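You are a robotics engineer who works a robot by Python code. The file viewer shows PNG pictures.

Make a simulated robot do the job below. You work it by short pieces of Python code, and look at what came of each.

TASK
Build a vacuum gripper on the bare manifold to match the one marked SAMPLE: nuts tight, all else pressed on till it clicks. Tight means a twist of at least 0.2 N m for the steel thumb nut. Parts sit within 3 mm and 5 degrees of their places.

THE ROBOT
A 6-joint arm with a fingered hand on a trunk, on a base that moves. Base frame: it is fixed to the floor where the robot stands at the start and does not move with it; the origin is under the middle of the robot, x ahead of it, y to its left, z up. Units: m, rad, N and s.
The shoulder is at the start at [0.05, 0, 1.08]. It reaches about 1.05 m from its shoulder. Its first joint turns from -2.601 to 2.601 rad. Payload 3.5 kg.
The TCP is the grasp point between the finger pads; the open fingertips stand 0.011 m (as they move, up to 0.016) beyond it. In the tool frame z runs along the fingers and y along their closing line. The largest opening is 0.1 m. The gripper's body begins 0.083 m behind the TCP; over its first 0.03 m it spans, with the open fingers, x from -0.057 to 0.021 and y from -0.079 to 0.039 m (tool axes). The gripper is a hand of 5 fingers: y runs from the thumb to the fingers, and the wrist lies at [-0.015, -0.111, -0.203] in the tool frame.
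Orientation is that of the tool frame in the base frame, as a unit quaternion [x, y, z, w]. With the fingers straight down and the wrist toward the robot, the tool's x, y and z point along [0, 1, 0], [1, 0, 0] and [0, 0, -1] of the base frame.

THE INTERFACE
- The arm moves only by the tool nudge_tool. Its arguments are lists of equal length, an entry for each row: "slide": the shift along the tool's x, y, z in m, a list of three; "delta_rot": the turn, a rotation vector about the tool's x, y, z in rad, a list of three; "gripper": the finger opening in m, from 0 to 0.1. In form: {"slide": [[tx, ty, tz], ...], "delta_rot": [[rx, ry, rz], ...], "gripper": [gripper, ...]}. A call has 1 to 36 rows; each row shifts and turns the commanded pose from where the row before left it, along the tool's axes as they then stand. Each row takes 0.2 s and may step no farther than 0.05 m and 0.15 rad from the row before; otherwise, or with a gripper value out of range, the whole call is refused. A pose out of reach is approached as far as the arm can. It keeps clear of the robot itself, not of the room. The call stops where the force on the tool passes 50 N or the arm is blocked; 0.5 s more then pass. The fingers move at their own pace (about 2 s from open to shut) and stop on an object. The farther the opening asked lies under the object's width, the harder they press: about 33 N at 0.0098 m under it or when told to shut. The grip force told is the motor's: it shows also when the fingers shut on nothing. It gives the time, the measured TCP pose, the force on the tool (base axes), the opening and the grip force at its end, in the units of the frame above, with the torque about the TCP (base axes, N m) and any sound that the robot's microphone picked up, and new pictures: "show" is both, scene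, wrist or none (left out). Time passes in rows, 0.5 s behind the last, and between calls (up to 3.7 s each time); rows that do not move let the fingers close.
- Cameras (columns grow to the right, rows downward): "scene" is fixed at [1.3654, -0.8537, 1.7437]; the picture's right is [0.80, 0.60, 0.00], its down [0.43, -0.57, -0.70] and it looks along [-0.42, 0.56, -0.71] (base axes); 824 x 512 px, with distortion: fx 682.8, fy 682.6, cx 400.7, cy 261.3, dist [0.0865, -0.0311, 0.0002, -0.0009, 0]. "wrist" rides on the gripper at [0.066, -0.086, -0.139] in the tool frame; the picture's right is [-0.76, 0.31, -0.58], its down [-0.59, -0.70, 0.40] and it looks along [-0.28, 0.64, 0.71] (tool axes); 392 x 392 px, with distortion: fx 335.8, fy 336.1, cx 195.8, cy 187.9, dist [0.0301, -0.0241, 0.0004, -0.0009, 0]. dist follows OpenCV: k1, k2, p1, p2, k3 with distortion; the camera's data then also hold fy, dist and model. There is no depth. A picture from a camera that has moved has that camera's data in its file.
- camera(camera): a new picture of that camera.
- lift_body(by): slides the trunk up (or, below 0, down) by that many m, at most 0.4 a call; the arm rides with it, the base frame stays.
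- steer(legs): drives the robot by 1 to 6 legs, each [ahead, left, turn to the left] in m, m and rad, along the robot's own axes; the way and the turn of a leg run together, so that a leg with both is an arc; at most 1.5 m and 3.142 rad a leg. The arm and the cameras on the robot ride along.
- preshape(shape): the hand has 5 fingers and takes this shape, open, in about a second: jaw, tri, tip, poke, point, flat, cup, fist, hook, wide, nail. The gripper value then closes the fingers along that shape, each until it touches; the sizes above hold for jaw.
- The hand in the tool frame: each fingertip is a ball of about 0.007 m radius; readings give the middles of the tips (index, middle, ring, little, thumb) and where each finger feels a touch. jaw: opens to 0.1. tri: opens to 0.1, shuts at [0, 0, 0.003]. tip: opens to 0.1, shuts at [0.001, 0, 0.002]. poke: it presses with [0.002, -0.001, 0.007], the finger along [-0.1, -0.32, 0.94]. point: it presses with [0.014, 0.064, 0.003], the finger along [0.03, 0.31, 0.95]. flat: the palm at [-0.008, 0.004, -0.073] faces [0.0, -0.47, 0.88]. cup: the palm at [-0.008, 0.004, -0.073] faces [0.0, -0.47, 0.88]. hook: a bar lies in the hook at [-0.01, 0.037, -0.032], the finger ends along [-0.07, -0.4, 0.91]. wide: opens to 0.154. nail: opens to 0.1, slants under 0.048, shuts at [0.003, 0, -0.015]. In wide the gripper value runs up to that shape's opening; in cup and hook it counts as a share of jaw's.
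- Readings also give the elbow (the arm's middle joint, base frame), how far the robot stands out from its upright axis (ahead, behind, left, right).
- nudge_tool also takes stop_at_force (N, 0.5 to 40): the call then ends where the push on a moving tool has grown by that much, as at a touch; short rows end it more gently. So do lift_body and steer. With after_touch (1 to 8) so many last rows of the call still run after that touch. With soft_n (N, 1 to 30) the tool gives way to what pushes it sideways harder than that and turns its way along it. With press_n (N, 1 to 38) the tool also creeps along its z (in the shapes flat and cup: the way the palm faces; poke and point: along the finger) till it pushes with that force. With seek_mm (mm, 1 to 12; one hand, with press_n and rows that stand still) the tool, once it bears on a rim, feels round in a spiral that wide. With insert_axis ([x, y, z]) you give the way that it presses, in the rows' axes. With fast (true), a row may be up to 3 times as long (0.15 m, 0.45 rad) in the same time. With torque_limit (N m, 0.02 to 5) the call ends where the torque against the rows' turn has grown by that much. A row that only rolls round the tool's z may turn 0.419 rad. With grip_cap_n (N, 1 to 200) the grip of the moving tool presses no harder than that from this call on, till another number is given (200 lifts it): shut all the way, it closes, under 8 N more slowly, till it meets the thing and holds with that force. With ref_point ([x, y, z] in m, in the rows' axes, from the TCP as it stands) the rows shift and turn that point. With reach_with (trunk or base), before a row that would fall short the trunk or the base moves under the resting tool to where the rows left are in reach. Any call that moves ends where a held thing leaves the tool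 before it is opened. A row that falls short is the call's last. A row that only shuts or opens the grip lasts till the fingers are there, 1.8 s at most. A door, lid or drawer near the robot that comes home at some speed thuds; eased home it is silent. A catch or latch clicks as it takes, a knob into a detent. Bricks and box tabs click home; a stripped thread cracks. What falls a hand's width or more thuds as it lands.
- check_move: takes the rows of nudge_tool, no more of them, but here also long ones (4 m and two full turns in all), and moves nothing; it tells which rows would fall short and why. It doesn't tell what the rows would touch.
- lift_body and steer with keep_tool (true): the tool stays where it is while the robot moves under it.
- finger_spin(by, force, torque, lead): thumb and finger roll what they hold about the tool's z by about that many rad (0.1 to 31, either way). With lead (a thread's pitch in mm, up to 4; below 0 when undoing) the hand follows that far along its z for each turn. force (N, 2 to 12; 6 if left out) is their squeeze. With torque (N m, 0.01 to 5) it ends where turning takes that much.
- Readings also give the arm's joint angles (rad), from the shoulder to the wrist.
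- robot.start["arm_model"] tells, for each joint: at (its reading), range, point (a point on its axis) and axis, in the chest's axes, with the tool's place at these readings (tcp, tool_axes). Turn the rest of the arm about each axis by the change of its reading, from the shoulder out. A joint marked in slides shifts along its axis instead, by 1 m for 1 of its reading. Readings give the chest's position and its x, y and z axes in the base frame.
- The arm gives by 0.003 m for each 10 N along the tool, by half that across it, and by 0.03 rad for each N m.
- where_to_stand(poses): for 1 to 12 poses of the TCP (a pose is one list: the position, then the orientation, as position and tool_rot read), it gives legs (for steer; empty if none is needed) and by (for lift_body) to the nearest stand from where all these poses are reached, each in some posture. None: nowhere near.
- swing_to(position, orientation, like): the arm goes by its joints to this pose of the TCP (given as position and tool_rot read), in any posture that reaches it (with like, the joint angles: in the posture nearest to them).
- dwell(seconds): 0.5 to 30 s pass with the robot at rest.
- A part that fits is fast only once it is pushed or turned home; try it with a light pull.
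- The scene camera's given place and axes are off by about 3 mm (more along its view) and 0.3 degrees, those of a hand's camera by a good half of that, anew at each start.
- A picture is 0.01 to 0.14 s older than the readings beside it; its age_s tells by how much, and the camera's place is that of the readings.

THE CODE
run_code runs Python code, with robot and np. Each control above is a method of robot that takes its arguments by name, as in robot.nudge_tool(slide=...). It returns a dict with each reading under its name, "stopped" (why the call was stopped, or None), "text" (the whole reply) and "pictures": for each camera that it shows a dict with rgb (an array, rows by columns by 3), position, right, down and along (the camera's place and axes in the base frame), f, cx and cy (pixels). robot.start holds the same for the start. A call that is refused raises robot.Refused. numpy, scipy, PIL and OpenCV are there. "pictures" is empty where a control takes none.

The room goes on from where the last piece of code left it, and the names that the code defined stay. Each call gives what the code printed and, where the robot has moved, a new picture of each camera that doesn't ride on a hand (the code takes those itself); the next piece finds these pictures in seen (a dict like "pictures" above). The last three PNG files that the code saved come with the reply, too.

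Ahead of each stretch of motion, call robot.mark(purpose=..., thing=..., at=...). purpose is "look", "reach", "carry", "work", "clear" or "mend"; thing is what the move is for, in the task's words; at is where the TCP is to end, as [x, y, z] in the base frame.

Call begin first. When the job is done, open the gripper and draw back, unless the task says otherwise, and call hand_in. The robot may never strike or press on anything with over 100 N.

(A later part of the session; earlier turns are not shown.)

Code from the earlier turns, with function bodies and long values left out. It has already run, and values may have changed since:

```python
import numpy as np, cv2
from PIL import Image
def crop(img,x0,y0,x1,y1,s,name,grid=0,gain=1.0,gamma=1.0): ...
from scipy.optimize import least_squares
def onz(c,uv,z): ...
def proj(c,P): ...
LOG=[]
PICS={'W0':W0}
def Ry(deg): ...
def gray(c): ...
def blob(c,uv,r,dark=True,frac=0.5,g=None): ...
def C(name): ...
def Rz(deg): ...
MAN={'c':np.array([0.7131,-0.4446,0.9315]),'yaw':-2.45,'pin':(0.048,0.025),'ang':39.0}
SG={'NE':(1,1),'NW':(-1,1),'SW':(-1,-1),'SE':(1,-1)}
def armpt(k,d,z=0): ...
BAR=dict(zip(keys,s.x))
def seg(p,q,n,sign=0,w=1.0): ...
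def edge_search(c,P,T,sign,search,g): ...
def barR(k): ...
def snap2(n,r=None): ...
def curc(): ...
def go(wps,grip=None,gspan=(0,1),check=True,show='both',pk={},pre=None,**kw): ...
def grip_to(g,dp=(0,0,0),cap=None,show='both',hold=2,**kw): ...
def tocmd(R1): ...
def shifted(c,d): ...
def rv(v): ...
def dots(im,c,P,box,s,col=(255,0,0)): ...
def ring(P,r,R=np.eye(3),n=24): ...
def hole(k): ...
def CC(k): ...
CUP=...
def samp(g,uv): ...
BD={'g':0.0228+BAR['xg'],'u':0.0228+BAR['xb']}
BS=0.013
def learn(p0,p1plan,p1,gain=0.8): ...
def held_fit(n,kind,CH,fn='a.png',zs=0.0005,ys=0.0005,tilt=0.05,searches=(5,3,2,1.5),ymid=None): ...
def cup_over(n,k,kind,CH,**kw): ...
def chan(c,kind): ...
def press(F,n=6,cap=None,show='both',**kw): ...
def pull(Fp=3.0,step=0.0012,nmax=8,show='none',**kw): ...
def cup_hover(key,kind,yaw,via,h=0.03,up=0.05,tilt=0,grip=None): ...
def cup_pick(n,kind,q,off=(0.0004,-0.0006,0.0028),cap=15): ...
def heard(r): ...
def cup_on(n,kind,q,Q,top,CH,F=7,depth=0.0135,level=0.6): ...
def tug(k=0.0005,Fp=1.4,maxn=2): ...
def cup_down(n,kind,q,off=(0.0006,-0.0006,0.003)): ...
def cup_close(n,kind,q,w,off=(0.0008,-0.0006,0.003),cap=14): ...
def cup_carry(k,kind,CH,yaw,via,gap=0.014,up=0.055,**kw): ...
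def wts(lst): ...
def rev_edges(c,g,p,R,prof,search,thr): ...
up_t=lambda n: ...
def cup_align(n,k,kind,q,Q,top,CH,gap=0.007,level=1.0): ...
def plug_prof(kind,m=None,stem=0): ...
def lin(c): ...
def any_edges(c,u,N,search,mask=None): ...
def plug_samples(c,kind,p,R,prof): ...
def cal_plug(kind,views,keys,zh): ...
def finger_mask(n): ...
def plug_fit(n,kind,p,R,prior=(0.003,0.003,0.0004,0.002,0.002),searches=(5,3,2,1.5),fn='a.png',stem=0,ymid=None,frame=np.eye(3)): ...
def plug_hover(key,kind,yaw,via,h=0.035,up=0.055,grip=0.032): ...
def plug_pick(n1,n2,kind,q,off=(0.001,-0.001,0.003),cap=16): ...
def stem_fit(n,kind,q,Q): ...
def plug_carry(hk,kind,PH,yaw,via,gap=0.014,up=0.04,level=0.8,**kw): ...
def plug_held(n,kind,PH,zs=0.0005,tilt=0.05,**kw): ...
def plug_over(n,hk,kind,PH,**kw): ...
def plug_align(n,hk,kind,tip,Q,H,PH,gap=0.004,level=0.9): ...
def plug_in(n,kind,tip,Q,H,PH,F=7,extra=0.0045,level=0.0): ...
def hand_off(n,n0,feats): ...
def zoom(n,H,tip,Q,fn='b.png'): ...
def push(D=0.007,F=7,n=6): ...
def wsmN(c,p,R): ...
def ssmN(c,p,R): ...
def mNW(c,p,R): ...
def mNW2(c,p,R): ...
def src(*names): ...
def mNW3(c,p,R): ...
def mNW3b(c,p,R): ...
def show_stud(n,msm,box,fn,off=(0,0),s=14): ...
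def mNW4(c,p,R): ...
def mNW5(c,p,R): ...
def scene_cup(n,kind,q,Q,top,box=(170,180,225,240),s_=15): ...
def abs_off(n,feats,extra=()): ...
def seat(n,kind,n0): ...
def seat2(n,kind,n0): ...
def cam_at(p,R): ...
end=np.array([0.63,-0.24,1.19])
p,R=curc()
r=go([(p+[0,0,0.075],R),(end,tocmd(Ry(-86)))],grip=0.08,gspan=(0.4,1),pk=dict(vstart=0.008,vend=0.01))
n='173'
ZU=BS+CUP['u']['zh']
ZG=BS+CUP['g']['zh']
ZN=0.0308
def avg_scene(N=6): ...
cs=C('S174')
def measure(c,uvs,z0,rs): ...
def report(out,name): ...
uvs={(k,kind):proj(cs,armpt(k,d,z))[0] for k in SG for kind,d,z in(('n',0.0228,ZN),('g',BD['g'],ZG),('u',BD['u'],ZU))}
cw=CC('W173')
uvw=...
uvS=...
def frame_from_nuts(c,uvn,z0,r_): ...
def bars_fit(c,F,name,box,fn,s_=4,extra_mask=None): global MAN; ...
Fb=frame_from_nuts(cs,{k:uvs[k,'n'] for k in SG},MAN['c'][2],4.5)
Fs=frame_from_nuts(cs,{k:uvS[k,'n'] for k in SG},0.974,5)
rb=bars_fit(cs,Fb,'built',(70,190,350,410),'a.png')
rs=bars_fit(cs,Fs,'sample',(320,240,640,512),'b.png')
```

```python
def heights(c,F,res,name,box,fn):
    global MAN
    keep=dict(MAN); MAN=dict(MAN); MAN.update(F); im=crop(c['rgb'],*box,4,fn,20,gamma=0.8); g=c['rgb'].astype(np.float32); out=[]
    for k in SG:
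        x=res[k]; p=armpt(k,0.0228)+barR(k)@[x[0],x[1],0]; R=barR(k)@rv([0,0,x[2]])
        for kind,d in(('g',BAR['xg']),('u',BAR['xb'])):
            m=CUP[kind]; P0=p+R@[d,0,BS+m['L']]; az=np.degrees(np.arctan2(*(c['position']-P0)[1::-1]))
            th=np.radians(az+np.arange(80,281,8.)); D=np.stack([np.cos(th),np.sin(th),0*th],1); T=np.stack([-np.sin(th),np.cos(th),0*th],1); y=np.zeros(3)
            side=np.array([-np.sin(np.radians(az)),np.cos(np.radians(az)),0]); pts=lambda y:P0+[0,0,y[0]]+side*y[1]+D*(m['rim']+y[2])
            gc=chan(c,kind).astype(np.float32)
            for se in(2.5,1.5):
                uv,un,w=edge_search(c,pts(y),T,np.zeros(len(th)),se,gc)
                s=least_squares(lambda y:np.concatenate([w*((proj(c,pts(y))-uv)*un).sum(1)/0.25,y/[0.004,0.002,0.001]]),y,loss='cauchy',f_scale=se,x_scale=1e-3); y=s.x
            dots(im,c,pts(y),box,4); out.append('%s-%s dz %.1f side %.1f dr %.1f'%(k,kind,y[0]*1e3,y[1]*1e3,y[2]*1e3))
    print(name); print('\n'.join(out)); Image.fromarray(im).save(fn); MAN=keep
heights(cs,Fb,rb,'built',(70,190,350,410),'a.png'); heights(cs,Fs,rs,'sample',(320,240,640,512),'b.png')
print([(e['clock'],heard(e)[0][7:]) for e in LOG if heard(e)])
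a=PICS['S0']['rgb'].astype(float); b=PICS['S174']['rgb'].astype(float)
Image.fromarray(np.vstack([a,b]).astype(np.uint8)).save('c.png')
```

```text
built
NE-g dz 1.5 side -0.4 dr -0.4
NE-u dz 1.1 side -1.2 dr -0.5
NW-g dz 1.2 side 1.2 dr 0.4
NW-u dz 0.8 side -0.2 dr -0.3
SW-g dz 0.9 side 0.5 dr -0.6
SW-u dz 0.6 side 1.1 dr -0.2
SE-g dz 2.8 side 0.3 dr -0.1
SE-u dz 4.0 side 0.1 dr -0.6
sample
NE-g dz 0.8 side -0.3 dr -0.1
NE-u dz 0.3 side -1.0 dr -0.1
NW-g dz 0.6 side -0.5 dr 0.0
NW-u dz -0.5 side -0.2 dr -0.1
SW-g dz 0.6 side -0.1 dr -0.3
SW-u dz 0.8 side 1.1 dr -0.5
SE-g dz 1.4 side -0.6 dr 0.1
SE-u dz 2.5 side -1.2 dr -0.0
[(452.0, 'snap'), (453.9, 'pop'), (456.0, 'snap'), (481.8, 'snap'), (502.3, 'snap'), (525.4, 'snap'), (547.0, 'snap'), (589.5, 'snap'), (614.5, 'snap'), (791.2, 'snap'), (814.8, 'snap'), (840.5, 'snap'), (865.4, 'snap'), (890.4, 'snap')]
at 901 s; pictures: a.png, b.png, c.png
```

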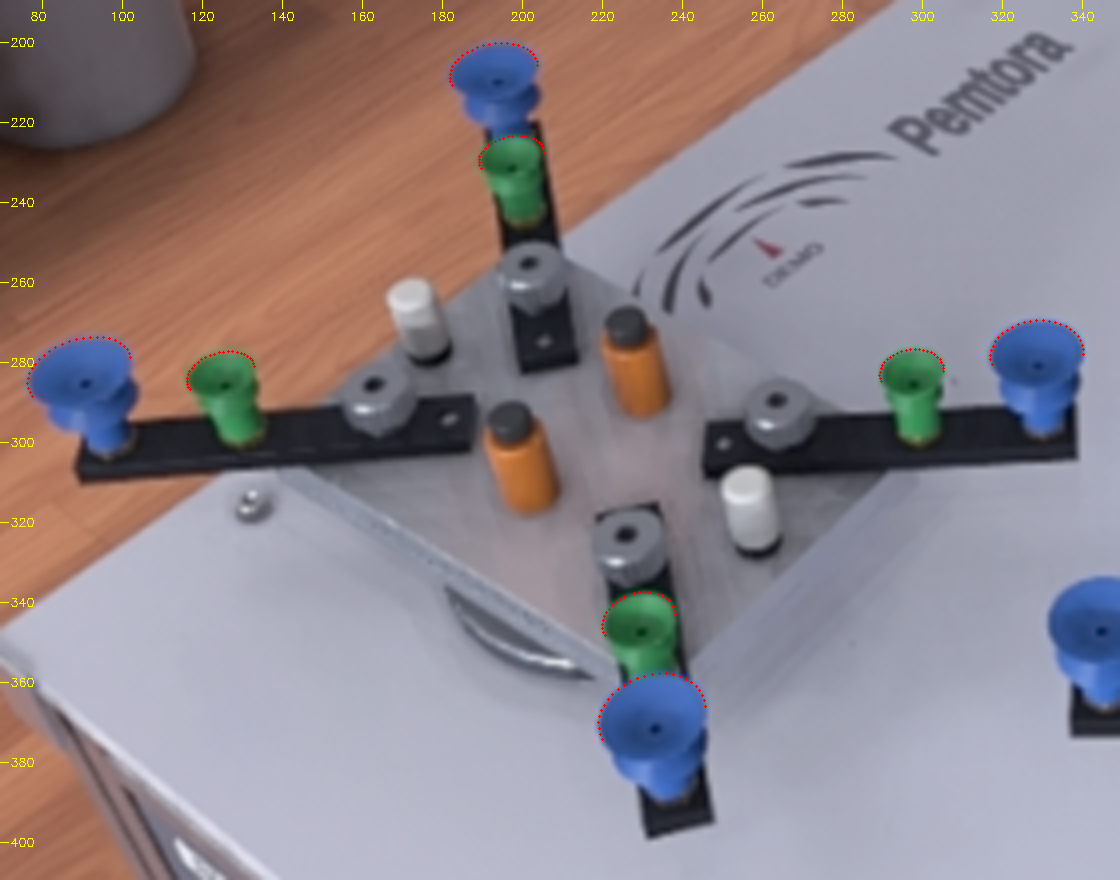

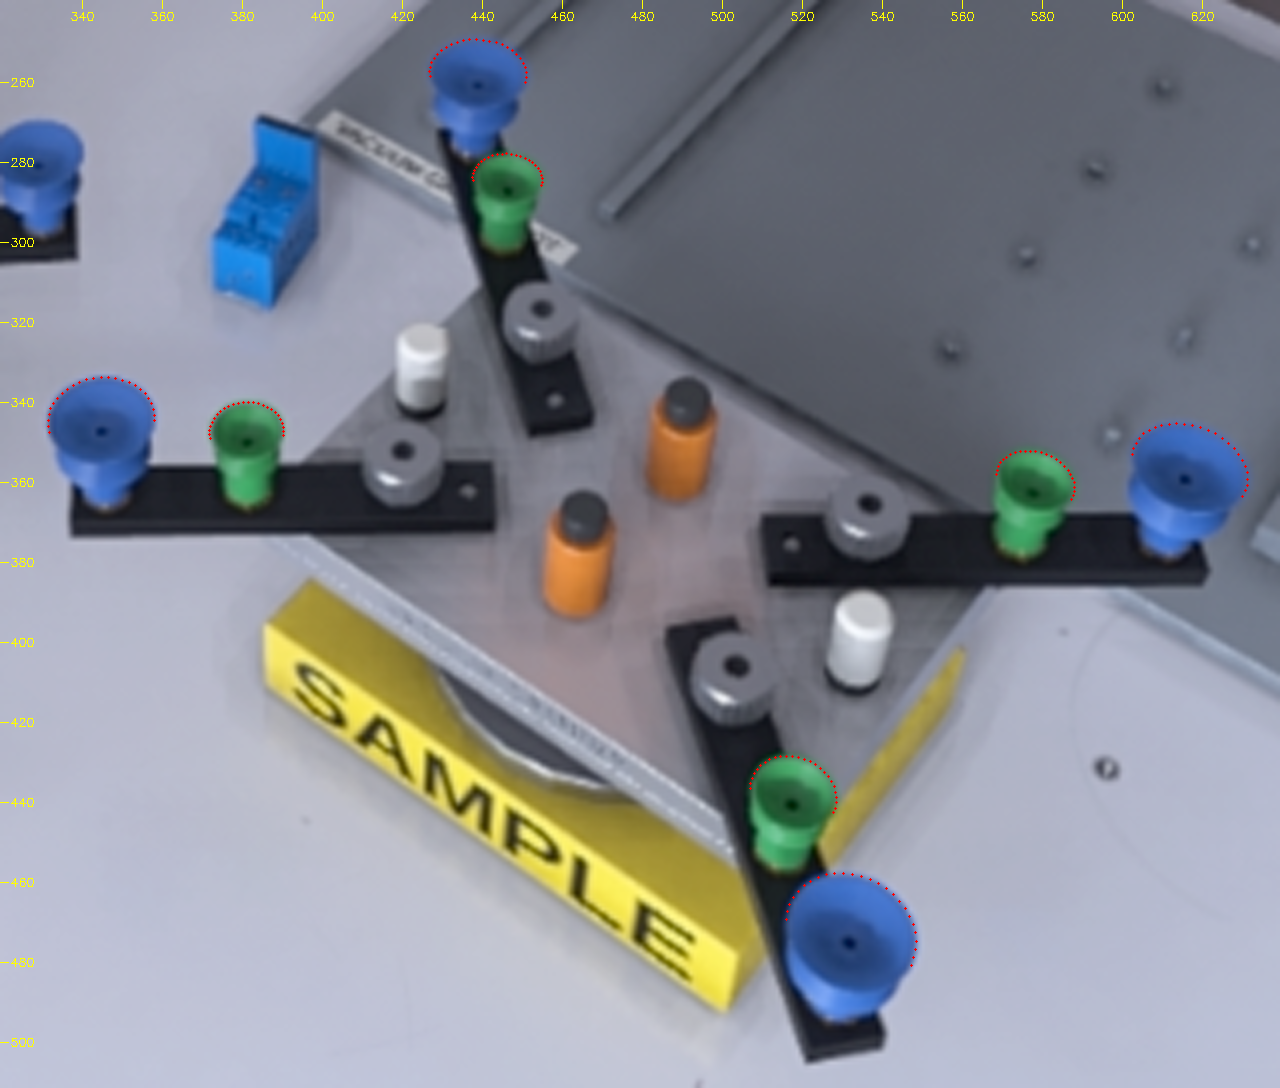

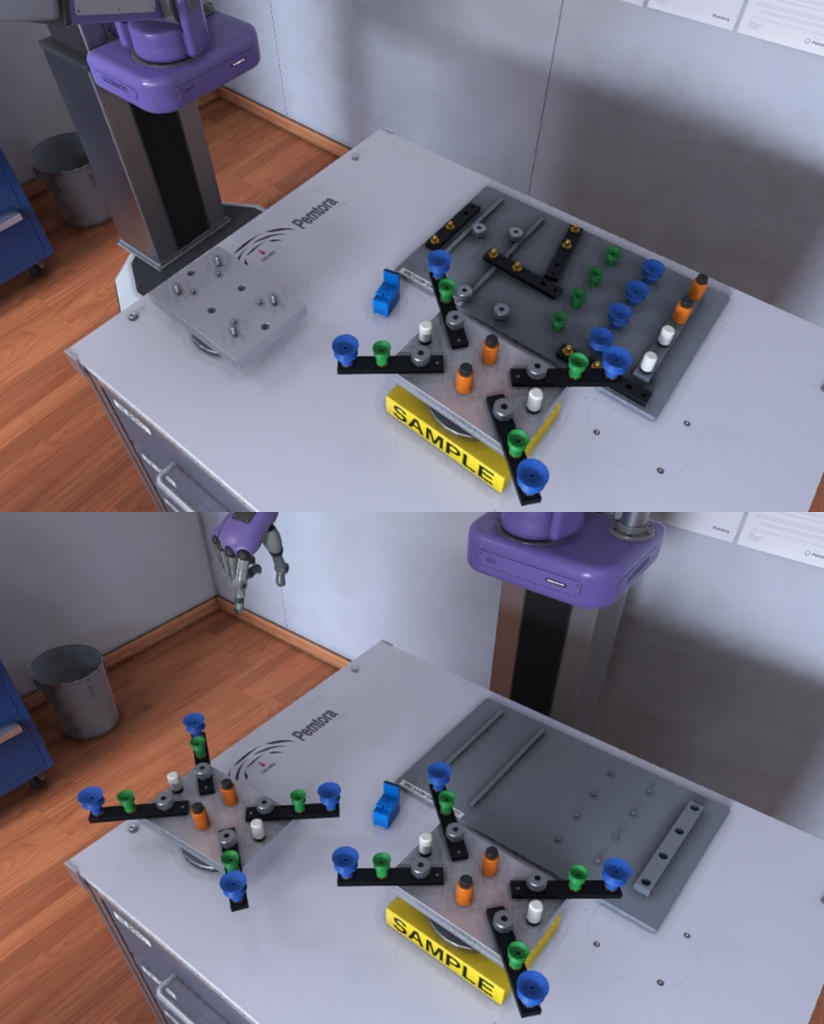

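```python
cw0=CC('W173')
# tie the wrist camera to the nuts first
fe=[(Fb['c']+Rz(Fb['yaw'])@Rz(-MAN['yaw'])@(armpt(k,0.0228,ZN)-MAN['c']),5.5) for k in SG]; dW=abs_off('173',fe); cw=shifted(cw0,dW)
imw=crop(cw['rgb'],0,0,240,290,4,'a.png',20,gamma=0.8)
for k in SG:
    x=rb[k]; p=Fb['c']+Rz(Fb['yaw'])@Rz(-MAN['yaw'])@(armpt(k,0.0228)-MAN['c'])+barR(k)@[x[0],x[1],0]; R=barR(k)@rv([0,0,x[2]])
    for kind,d in(('g',BAR['xg']),('u',BAR['xb']-0.0009)):
        if k=='NE' : continue
        m=CUP[kind]; P0=p+R@[d,0,BS+m['L']]; y=np.zeros(4); V=[]
        for c in(cs,cw):
            az=np.degrees(np.arctan2(*(c['position']-P0)[1::-1])); th=np.radians(az+np.arange(85,276,8.)); V.append((c,np.stack([np.cos(th),np.sin(th),0*th],1),np.stack([-np.sin(th),np.cos(th),0*th],1),chan(c,kind).astype(np.float32)))
        pts=lambda y,D:P0+y[:3]+D*(m['rim']+y[3])
        for se in(2.5,1.5):
            E=[edge_search(c,pts(y,D),T,np.zeros(len(D)),se,gc) for c,D,T,gc in V]
            s=least_squares(lambda y:np.concatenate([w*((proj(c,pts(y,D))-uv)*un).sum(1)/0.25 for (c,D,T,gc),(uv,un,w) in zip(V,E)]+[y/[0.003,0.003,0.004,0.0003]]),y,loss='cauchy',f_scale=se,x_scale=1e-3); y=s.x
        dots(imw,cw,pts(y,V[1][1]),(0,0,240,290),4); print(k,kind,'rim off (along,across,up), dr',np.round(R.T@y[:3]*1e3,1),round(y[3]*1e3,1))
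Image.fromarray(imw).save('a.png')
a=crop(PICS['W168']['rgb'],10,0,110,90,10,'x.jpg',20,gamma=0.6); Image.fromarray(a).save('b.png')
```

```text
173 hand off [-0.09  2.4  17.87] res [-2.34  7.06 -4.7   4.8   4.21 -6.98  4.44 -6.89]
NW g rim off (along,across,up), dr [ 0.6 -1.   1.2] -0.1
NW u rim off (along,across,up), dr [-0.3  0.2  1.8] -0.2
SW g rim off (along,across,up), dr [-0.9  0.9  2.2] -0.7
SW u rim off (along,across,up), dr [ 0.1 -1.   0.1] -0.1
SE g rim off (along,across,up), dr [0.5 0.3 3.7] -0.3
SE u rim off (along,across,up), dr [-1.7 -0.1  0.7] -0.5
at 901 s; pictures: a.png, b.png
```

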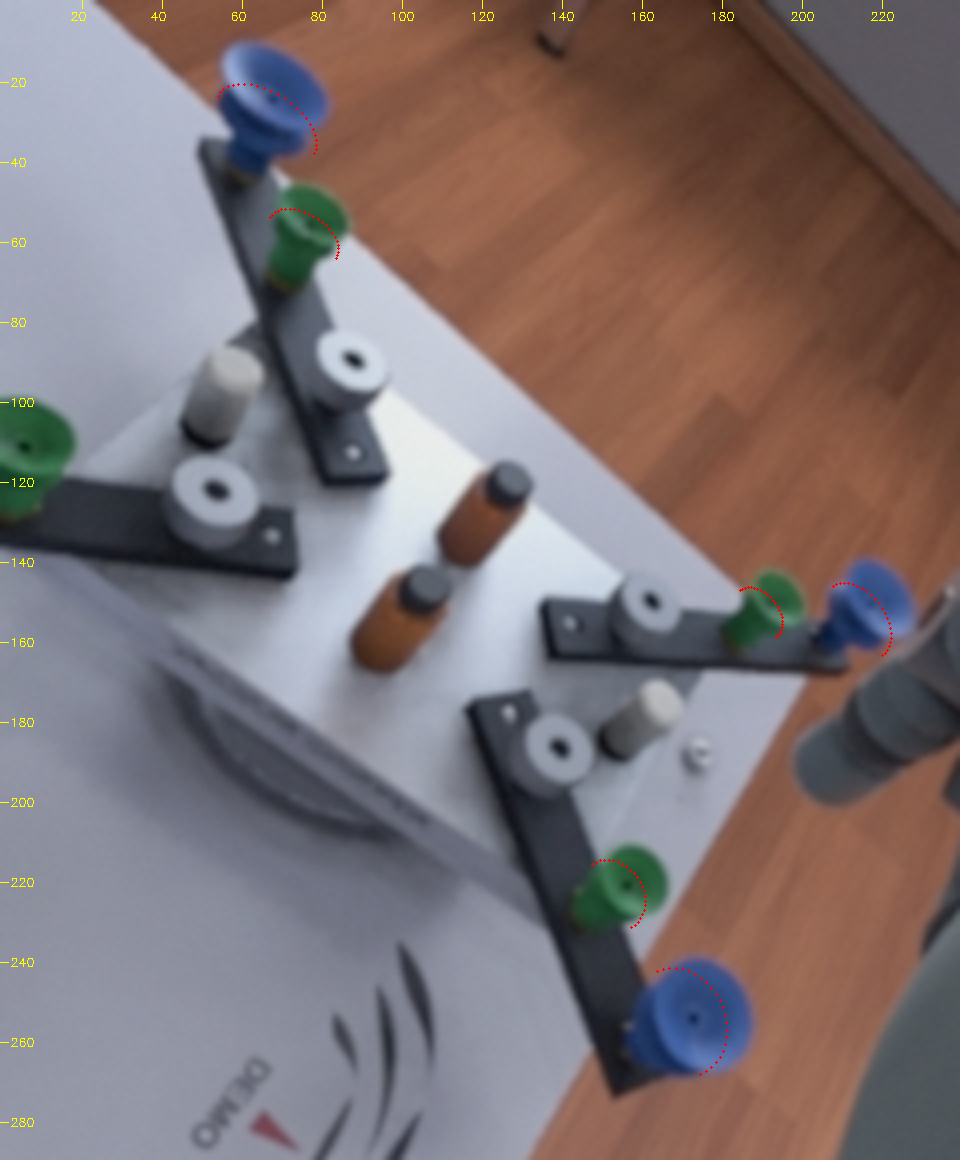

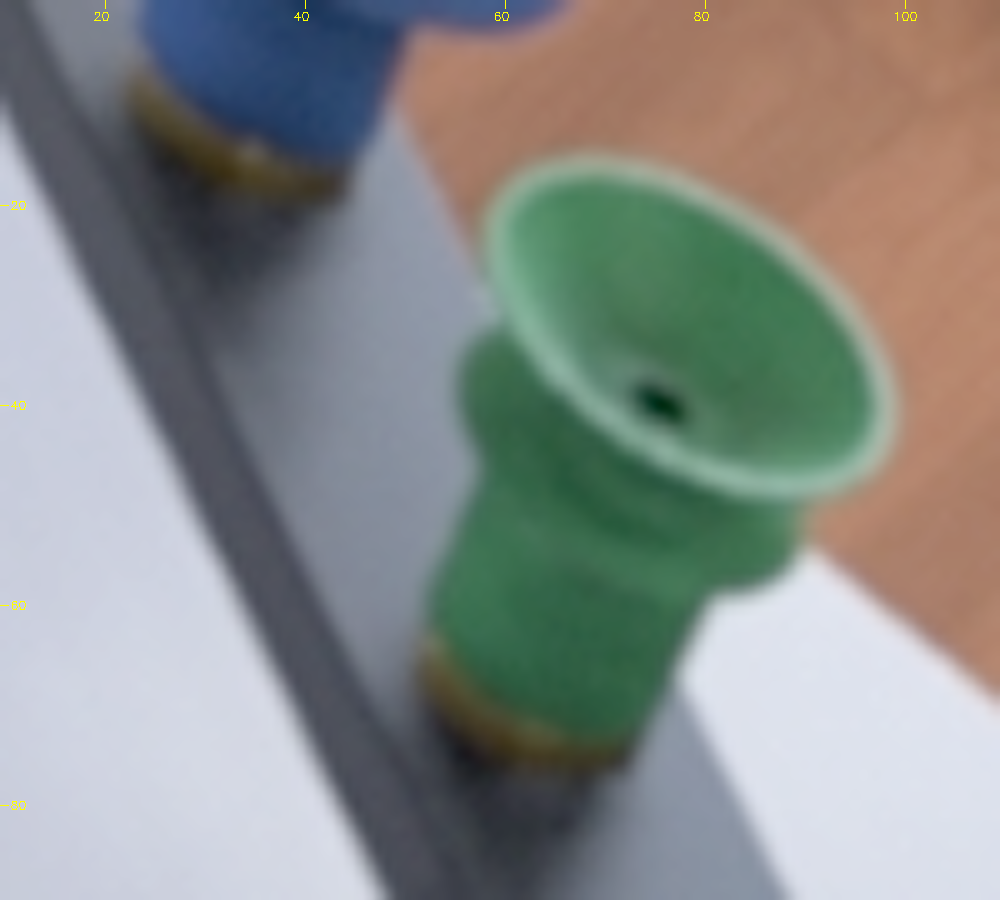

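```python
U={k:np.array(blob(cw0,uv,3.8)) for k,uv in dict(SE=(87.7,89.3),NE=(53.7,121.8),SW=(162.3,149.5),NW=(139.5,186.5)).items()}
X={k:Fb['c']+Rz(Fb['yaw'])@Rz(-MAN['yaw'])@(armpt(k,0.0228,ZN)-MAN['c']) for k in SG}
s=least_squares(lambda d:np.concatenate([(proj(shifted(cw0,d),X[k])[0]-U[k])/0.2 for k in SG]+[d/0.002]),np.zeros(3),x_scale=1e-3); print(np.round(s.x*1e3,1),np.round(s.fun[:-3]*0.2,2)); cw=shifted(cw0,s.x)
imw=crop(cw['rgb'],0,0,240,290,4,'a.png',20,gamma=0.8)
for k in SG:
    x=rb[k]; p=Fb['c']+Rz(Fb['yaw'])@Rz(-MAN['yaw'])@(armpt(k,0.0228)-MAN['c'])+barR(k)@[0,x[1],0]; R=barR(k)@rv([0,0,x[2]])
    for kind,d in(('g',BAR['xg']),('u',BAR['xb']-0.0009)):
        if k=='NE' : continue
        m=CUP[kind]; P0=p+R@[d,0,BS+m['L']]; y=np.zeros(4); V=[]
        for c in(cs,cw):
            az=np.degrees(np.arctan2(*(c['position']-P0)[1::-1])); th=np.radians(az+np.arange(85,276,8.)); V.append((c,np.stack([np.cos(th),np.sin(th),0*th],1),np.stack([-np.sin(th),np.cos(th),0*th],1),chan(c,kind).astype(np.float32)))
        pts=lambda y,D:P0+y[:3]+D*(m['rim']+y[3])
        for se in(2.5,1.5):
            E=[edge_search(c,pts(y,D),T,np.zeros(len(D)),se,gc) for c,D,T,gc in V]
            s=least_squares(lambda y:np.concatenate([w*((proj(c,pts(y,D))-uv)*un).sum(1)/0.25 for (c,D,T,gc),(uv,un,w) in zip(V,E)]+[y/[0.003,0.003,0.004,0.0003]]),y,loss='cauchy',f_scale=se,x_scale=1e-3); y=s.x
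        dots(imw,cw,pts(y,V[1][1]),(0,0,240,290),4); print(k,kind,'rim off (along,across,up), dr',np.round(R.T@y[:3]*1e3,1),round(y[3]*1e3,1))
Image.fromarray(imw).save('a.png')
```

```text
[-0.9  0.7  0.5] [ 0.03 -0.07  0.    0.11 -0.05  0.02  0.02 -0.04]
NW g rim off (along,across,up), dr [ 0.4 -0.6  1.2] -0.1
NW u rim off (along,across,up), dr [0.3 0.3 0.9] -0.1
SW g rim off (along,across,up), dr [ 0.6 -0.2  0.9] -0.5
SW u rim off (along,across,up), dr [0.4 0.3 1.6] -0.3
SE g rim off (along,across,up), dr [-1.   0.3  1.3] -0.4
SE u rim off (along,across,up), dr [-0.4 -0.1  1.2] -0.2
at 901 s; pictures: a.png
```

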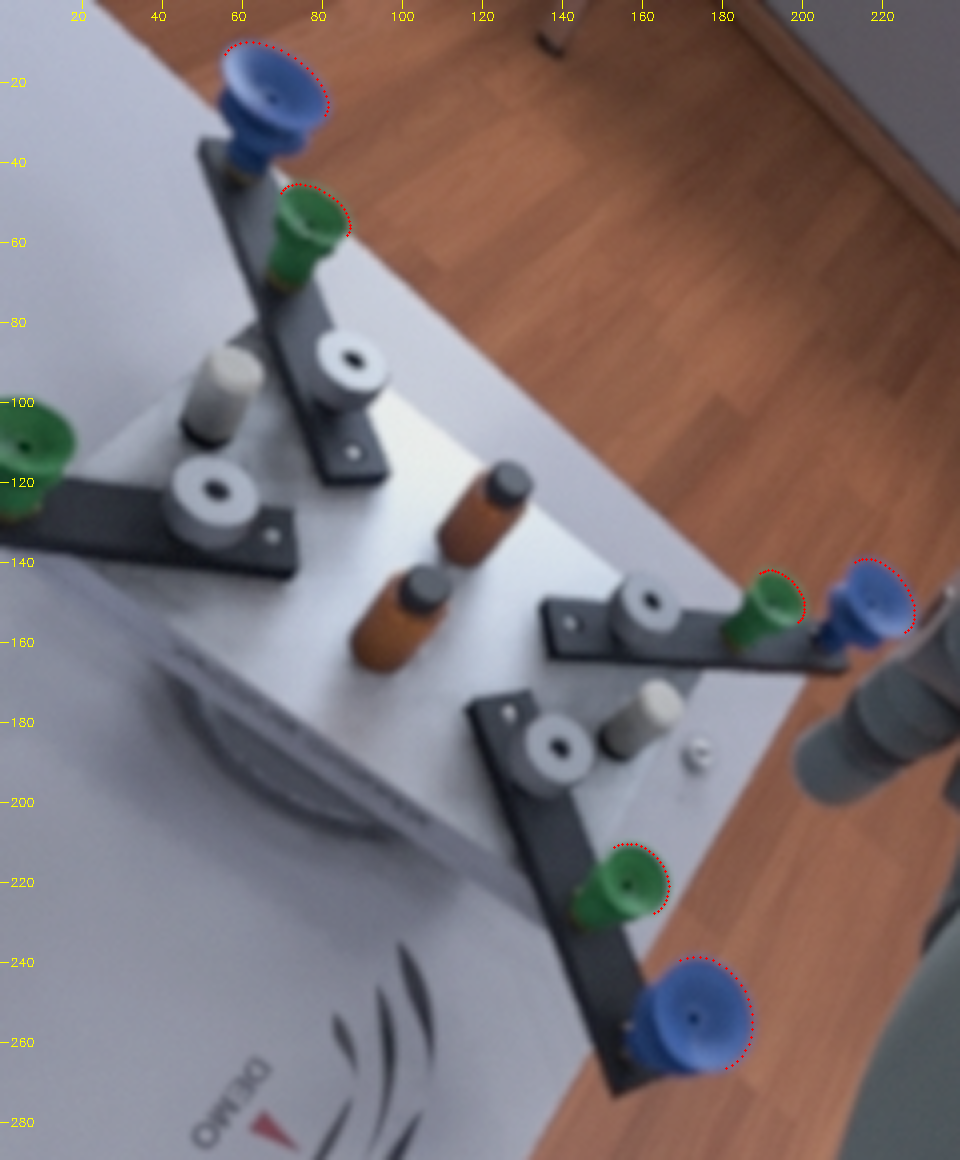

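Request:
hand_in()

```text
Handed in.
```

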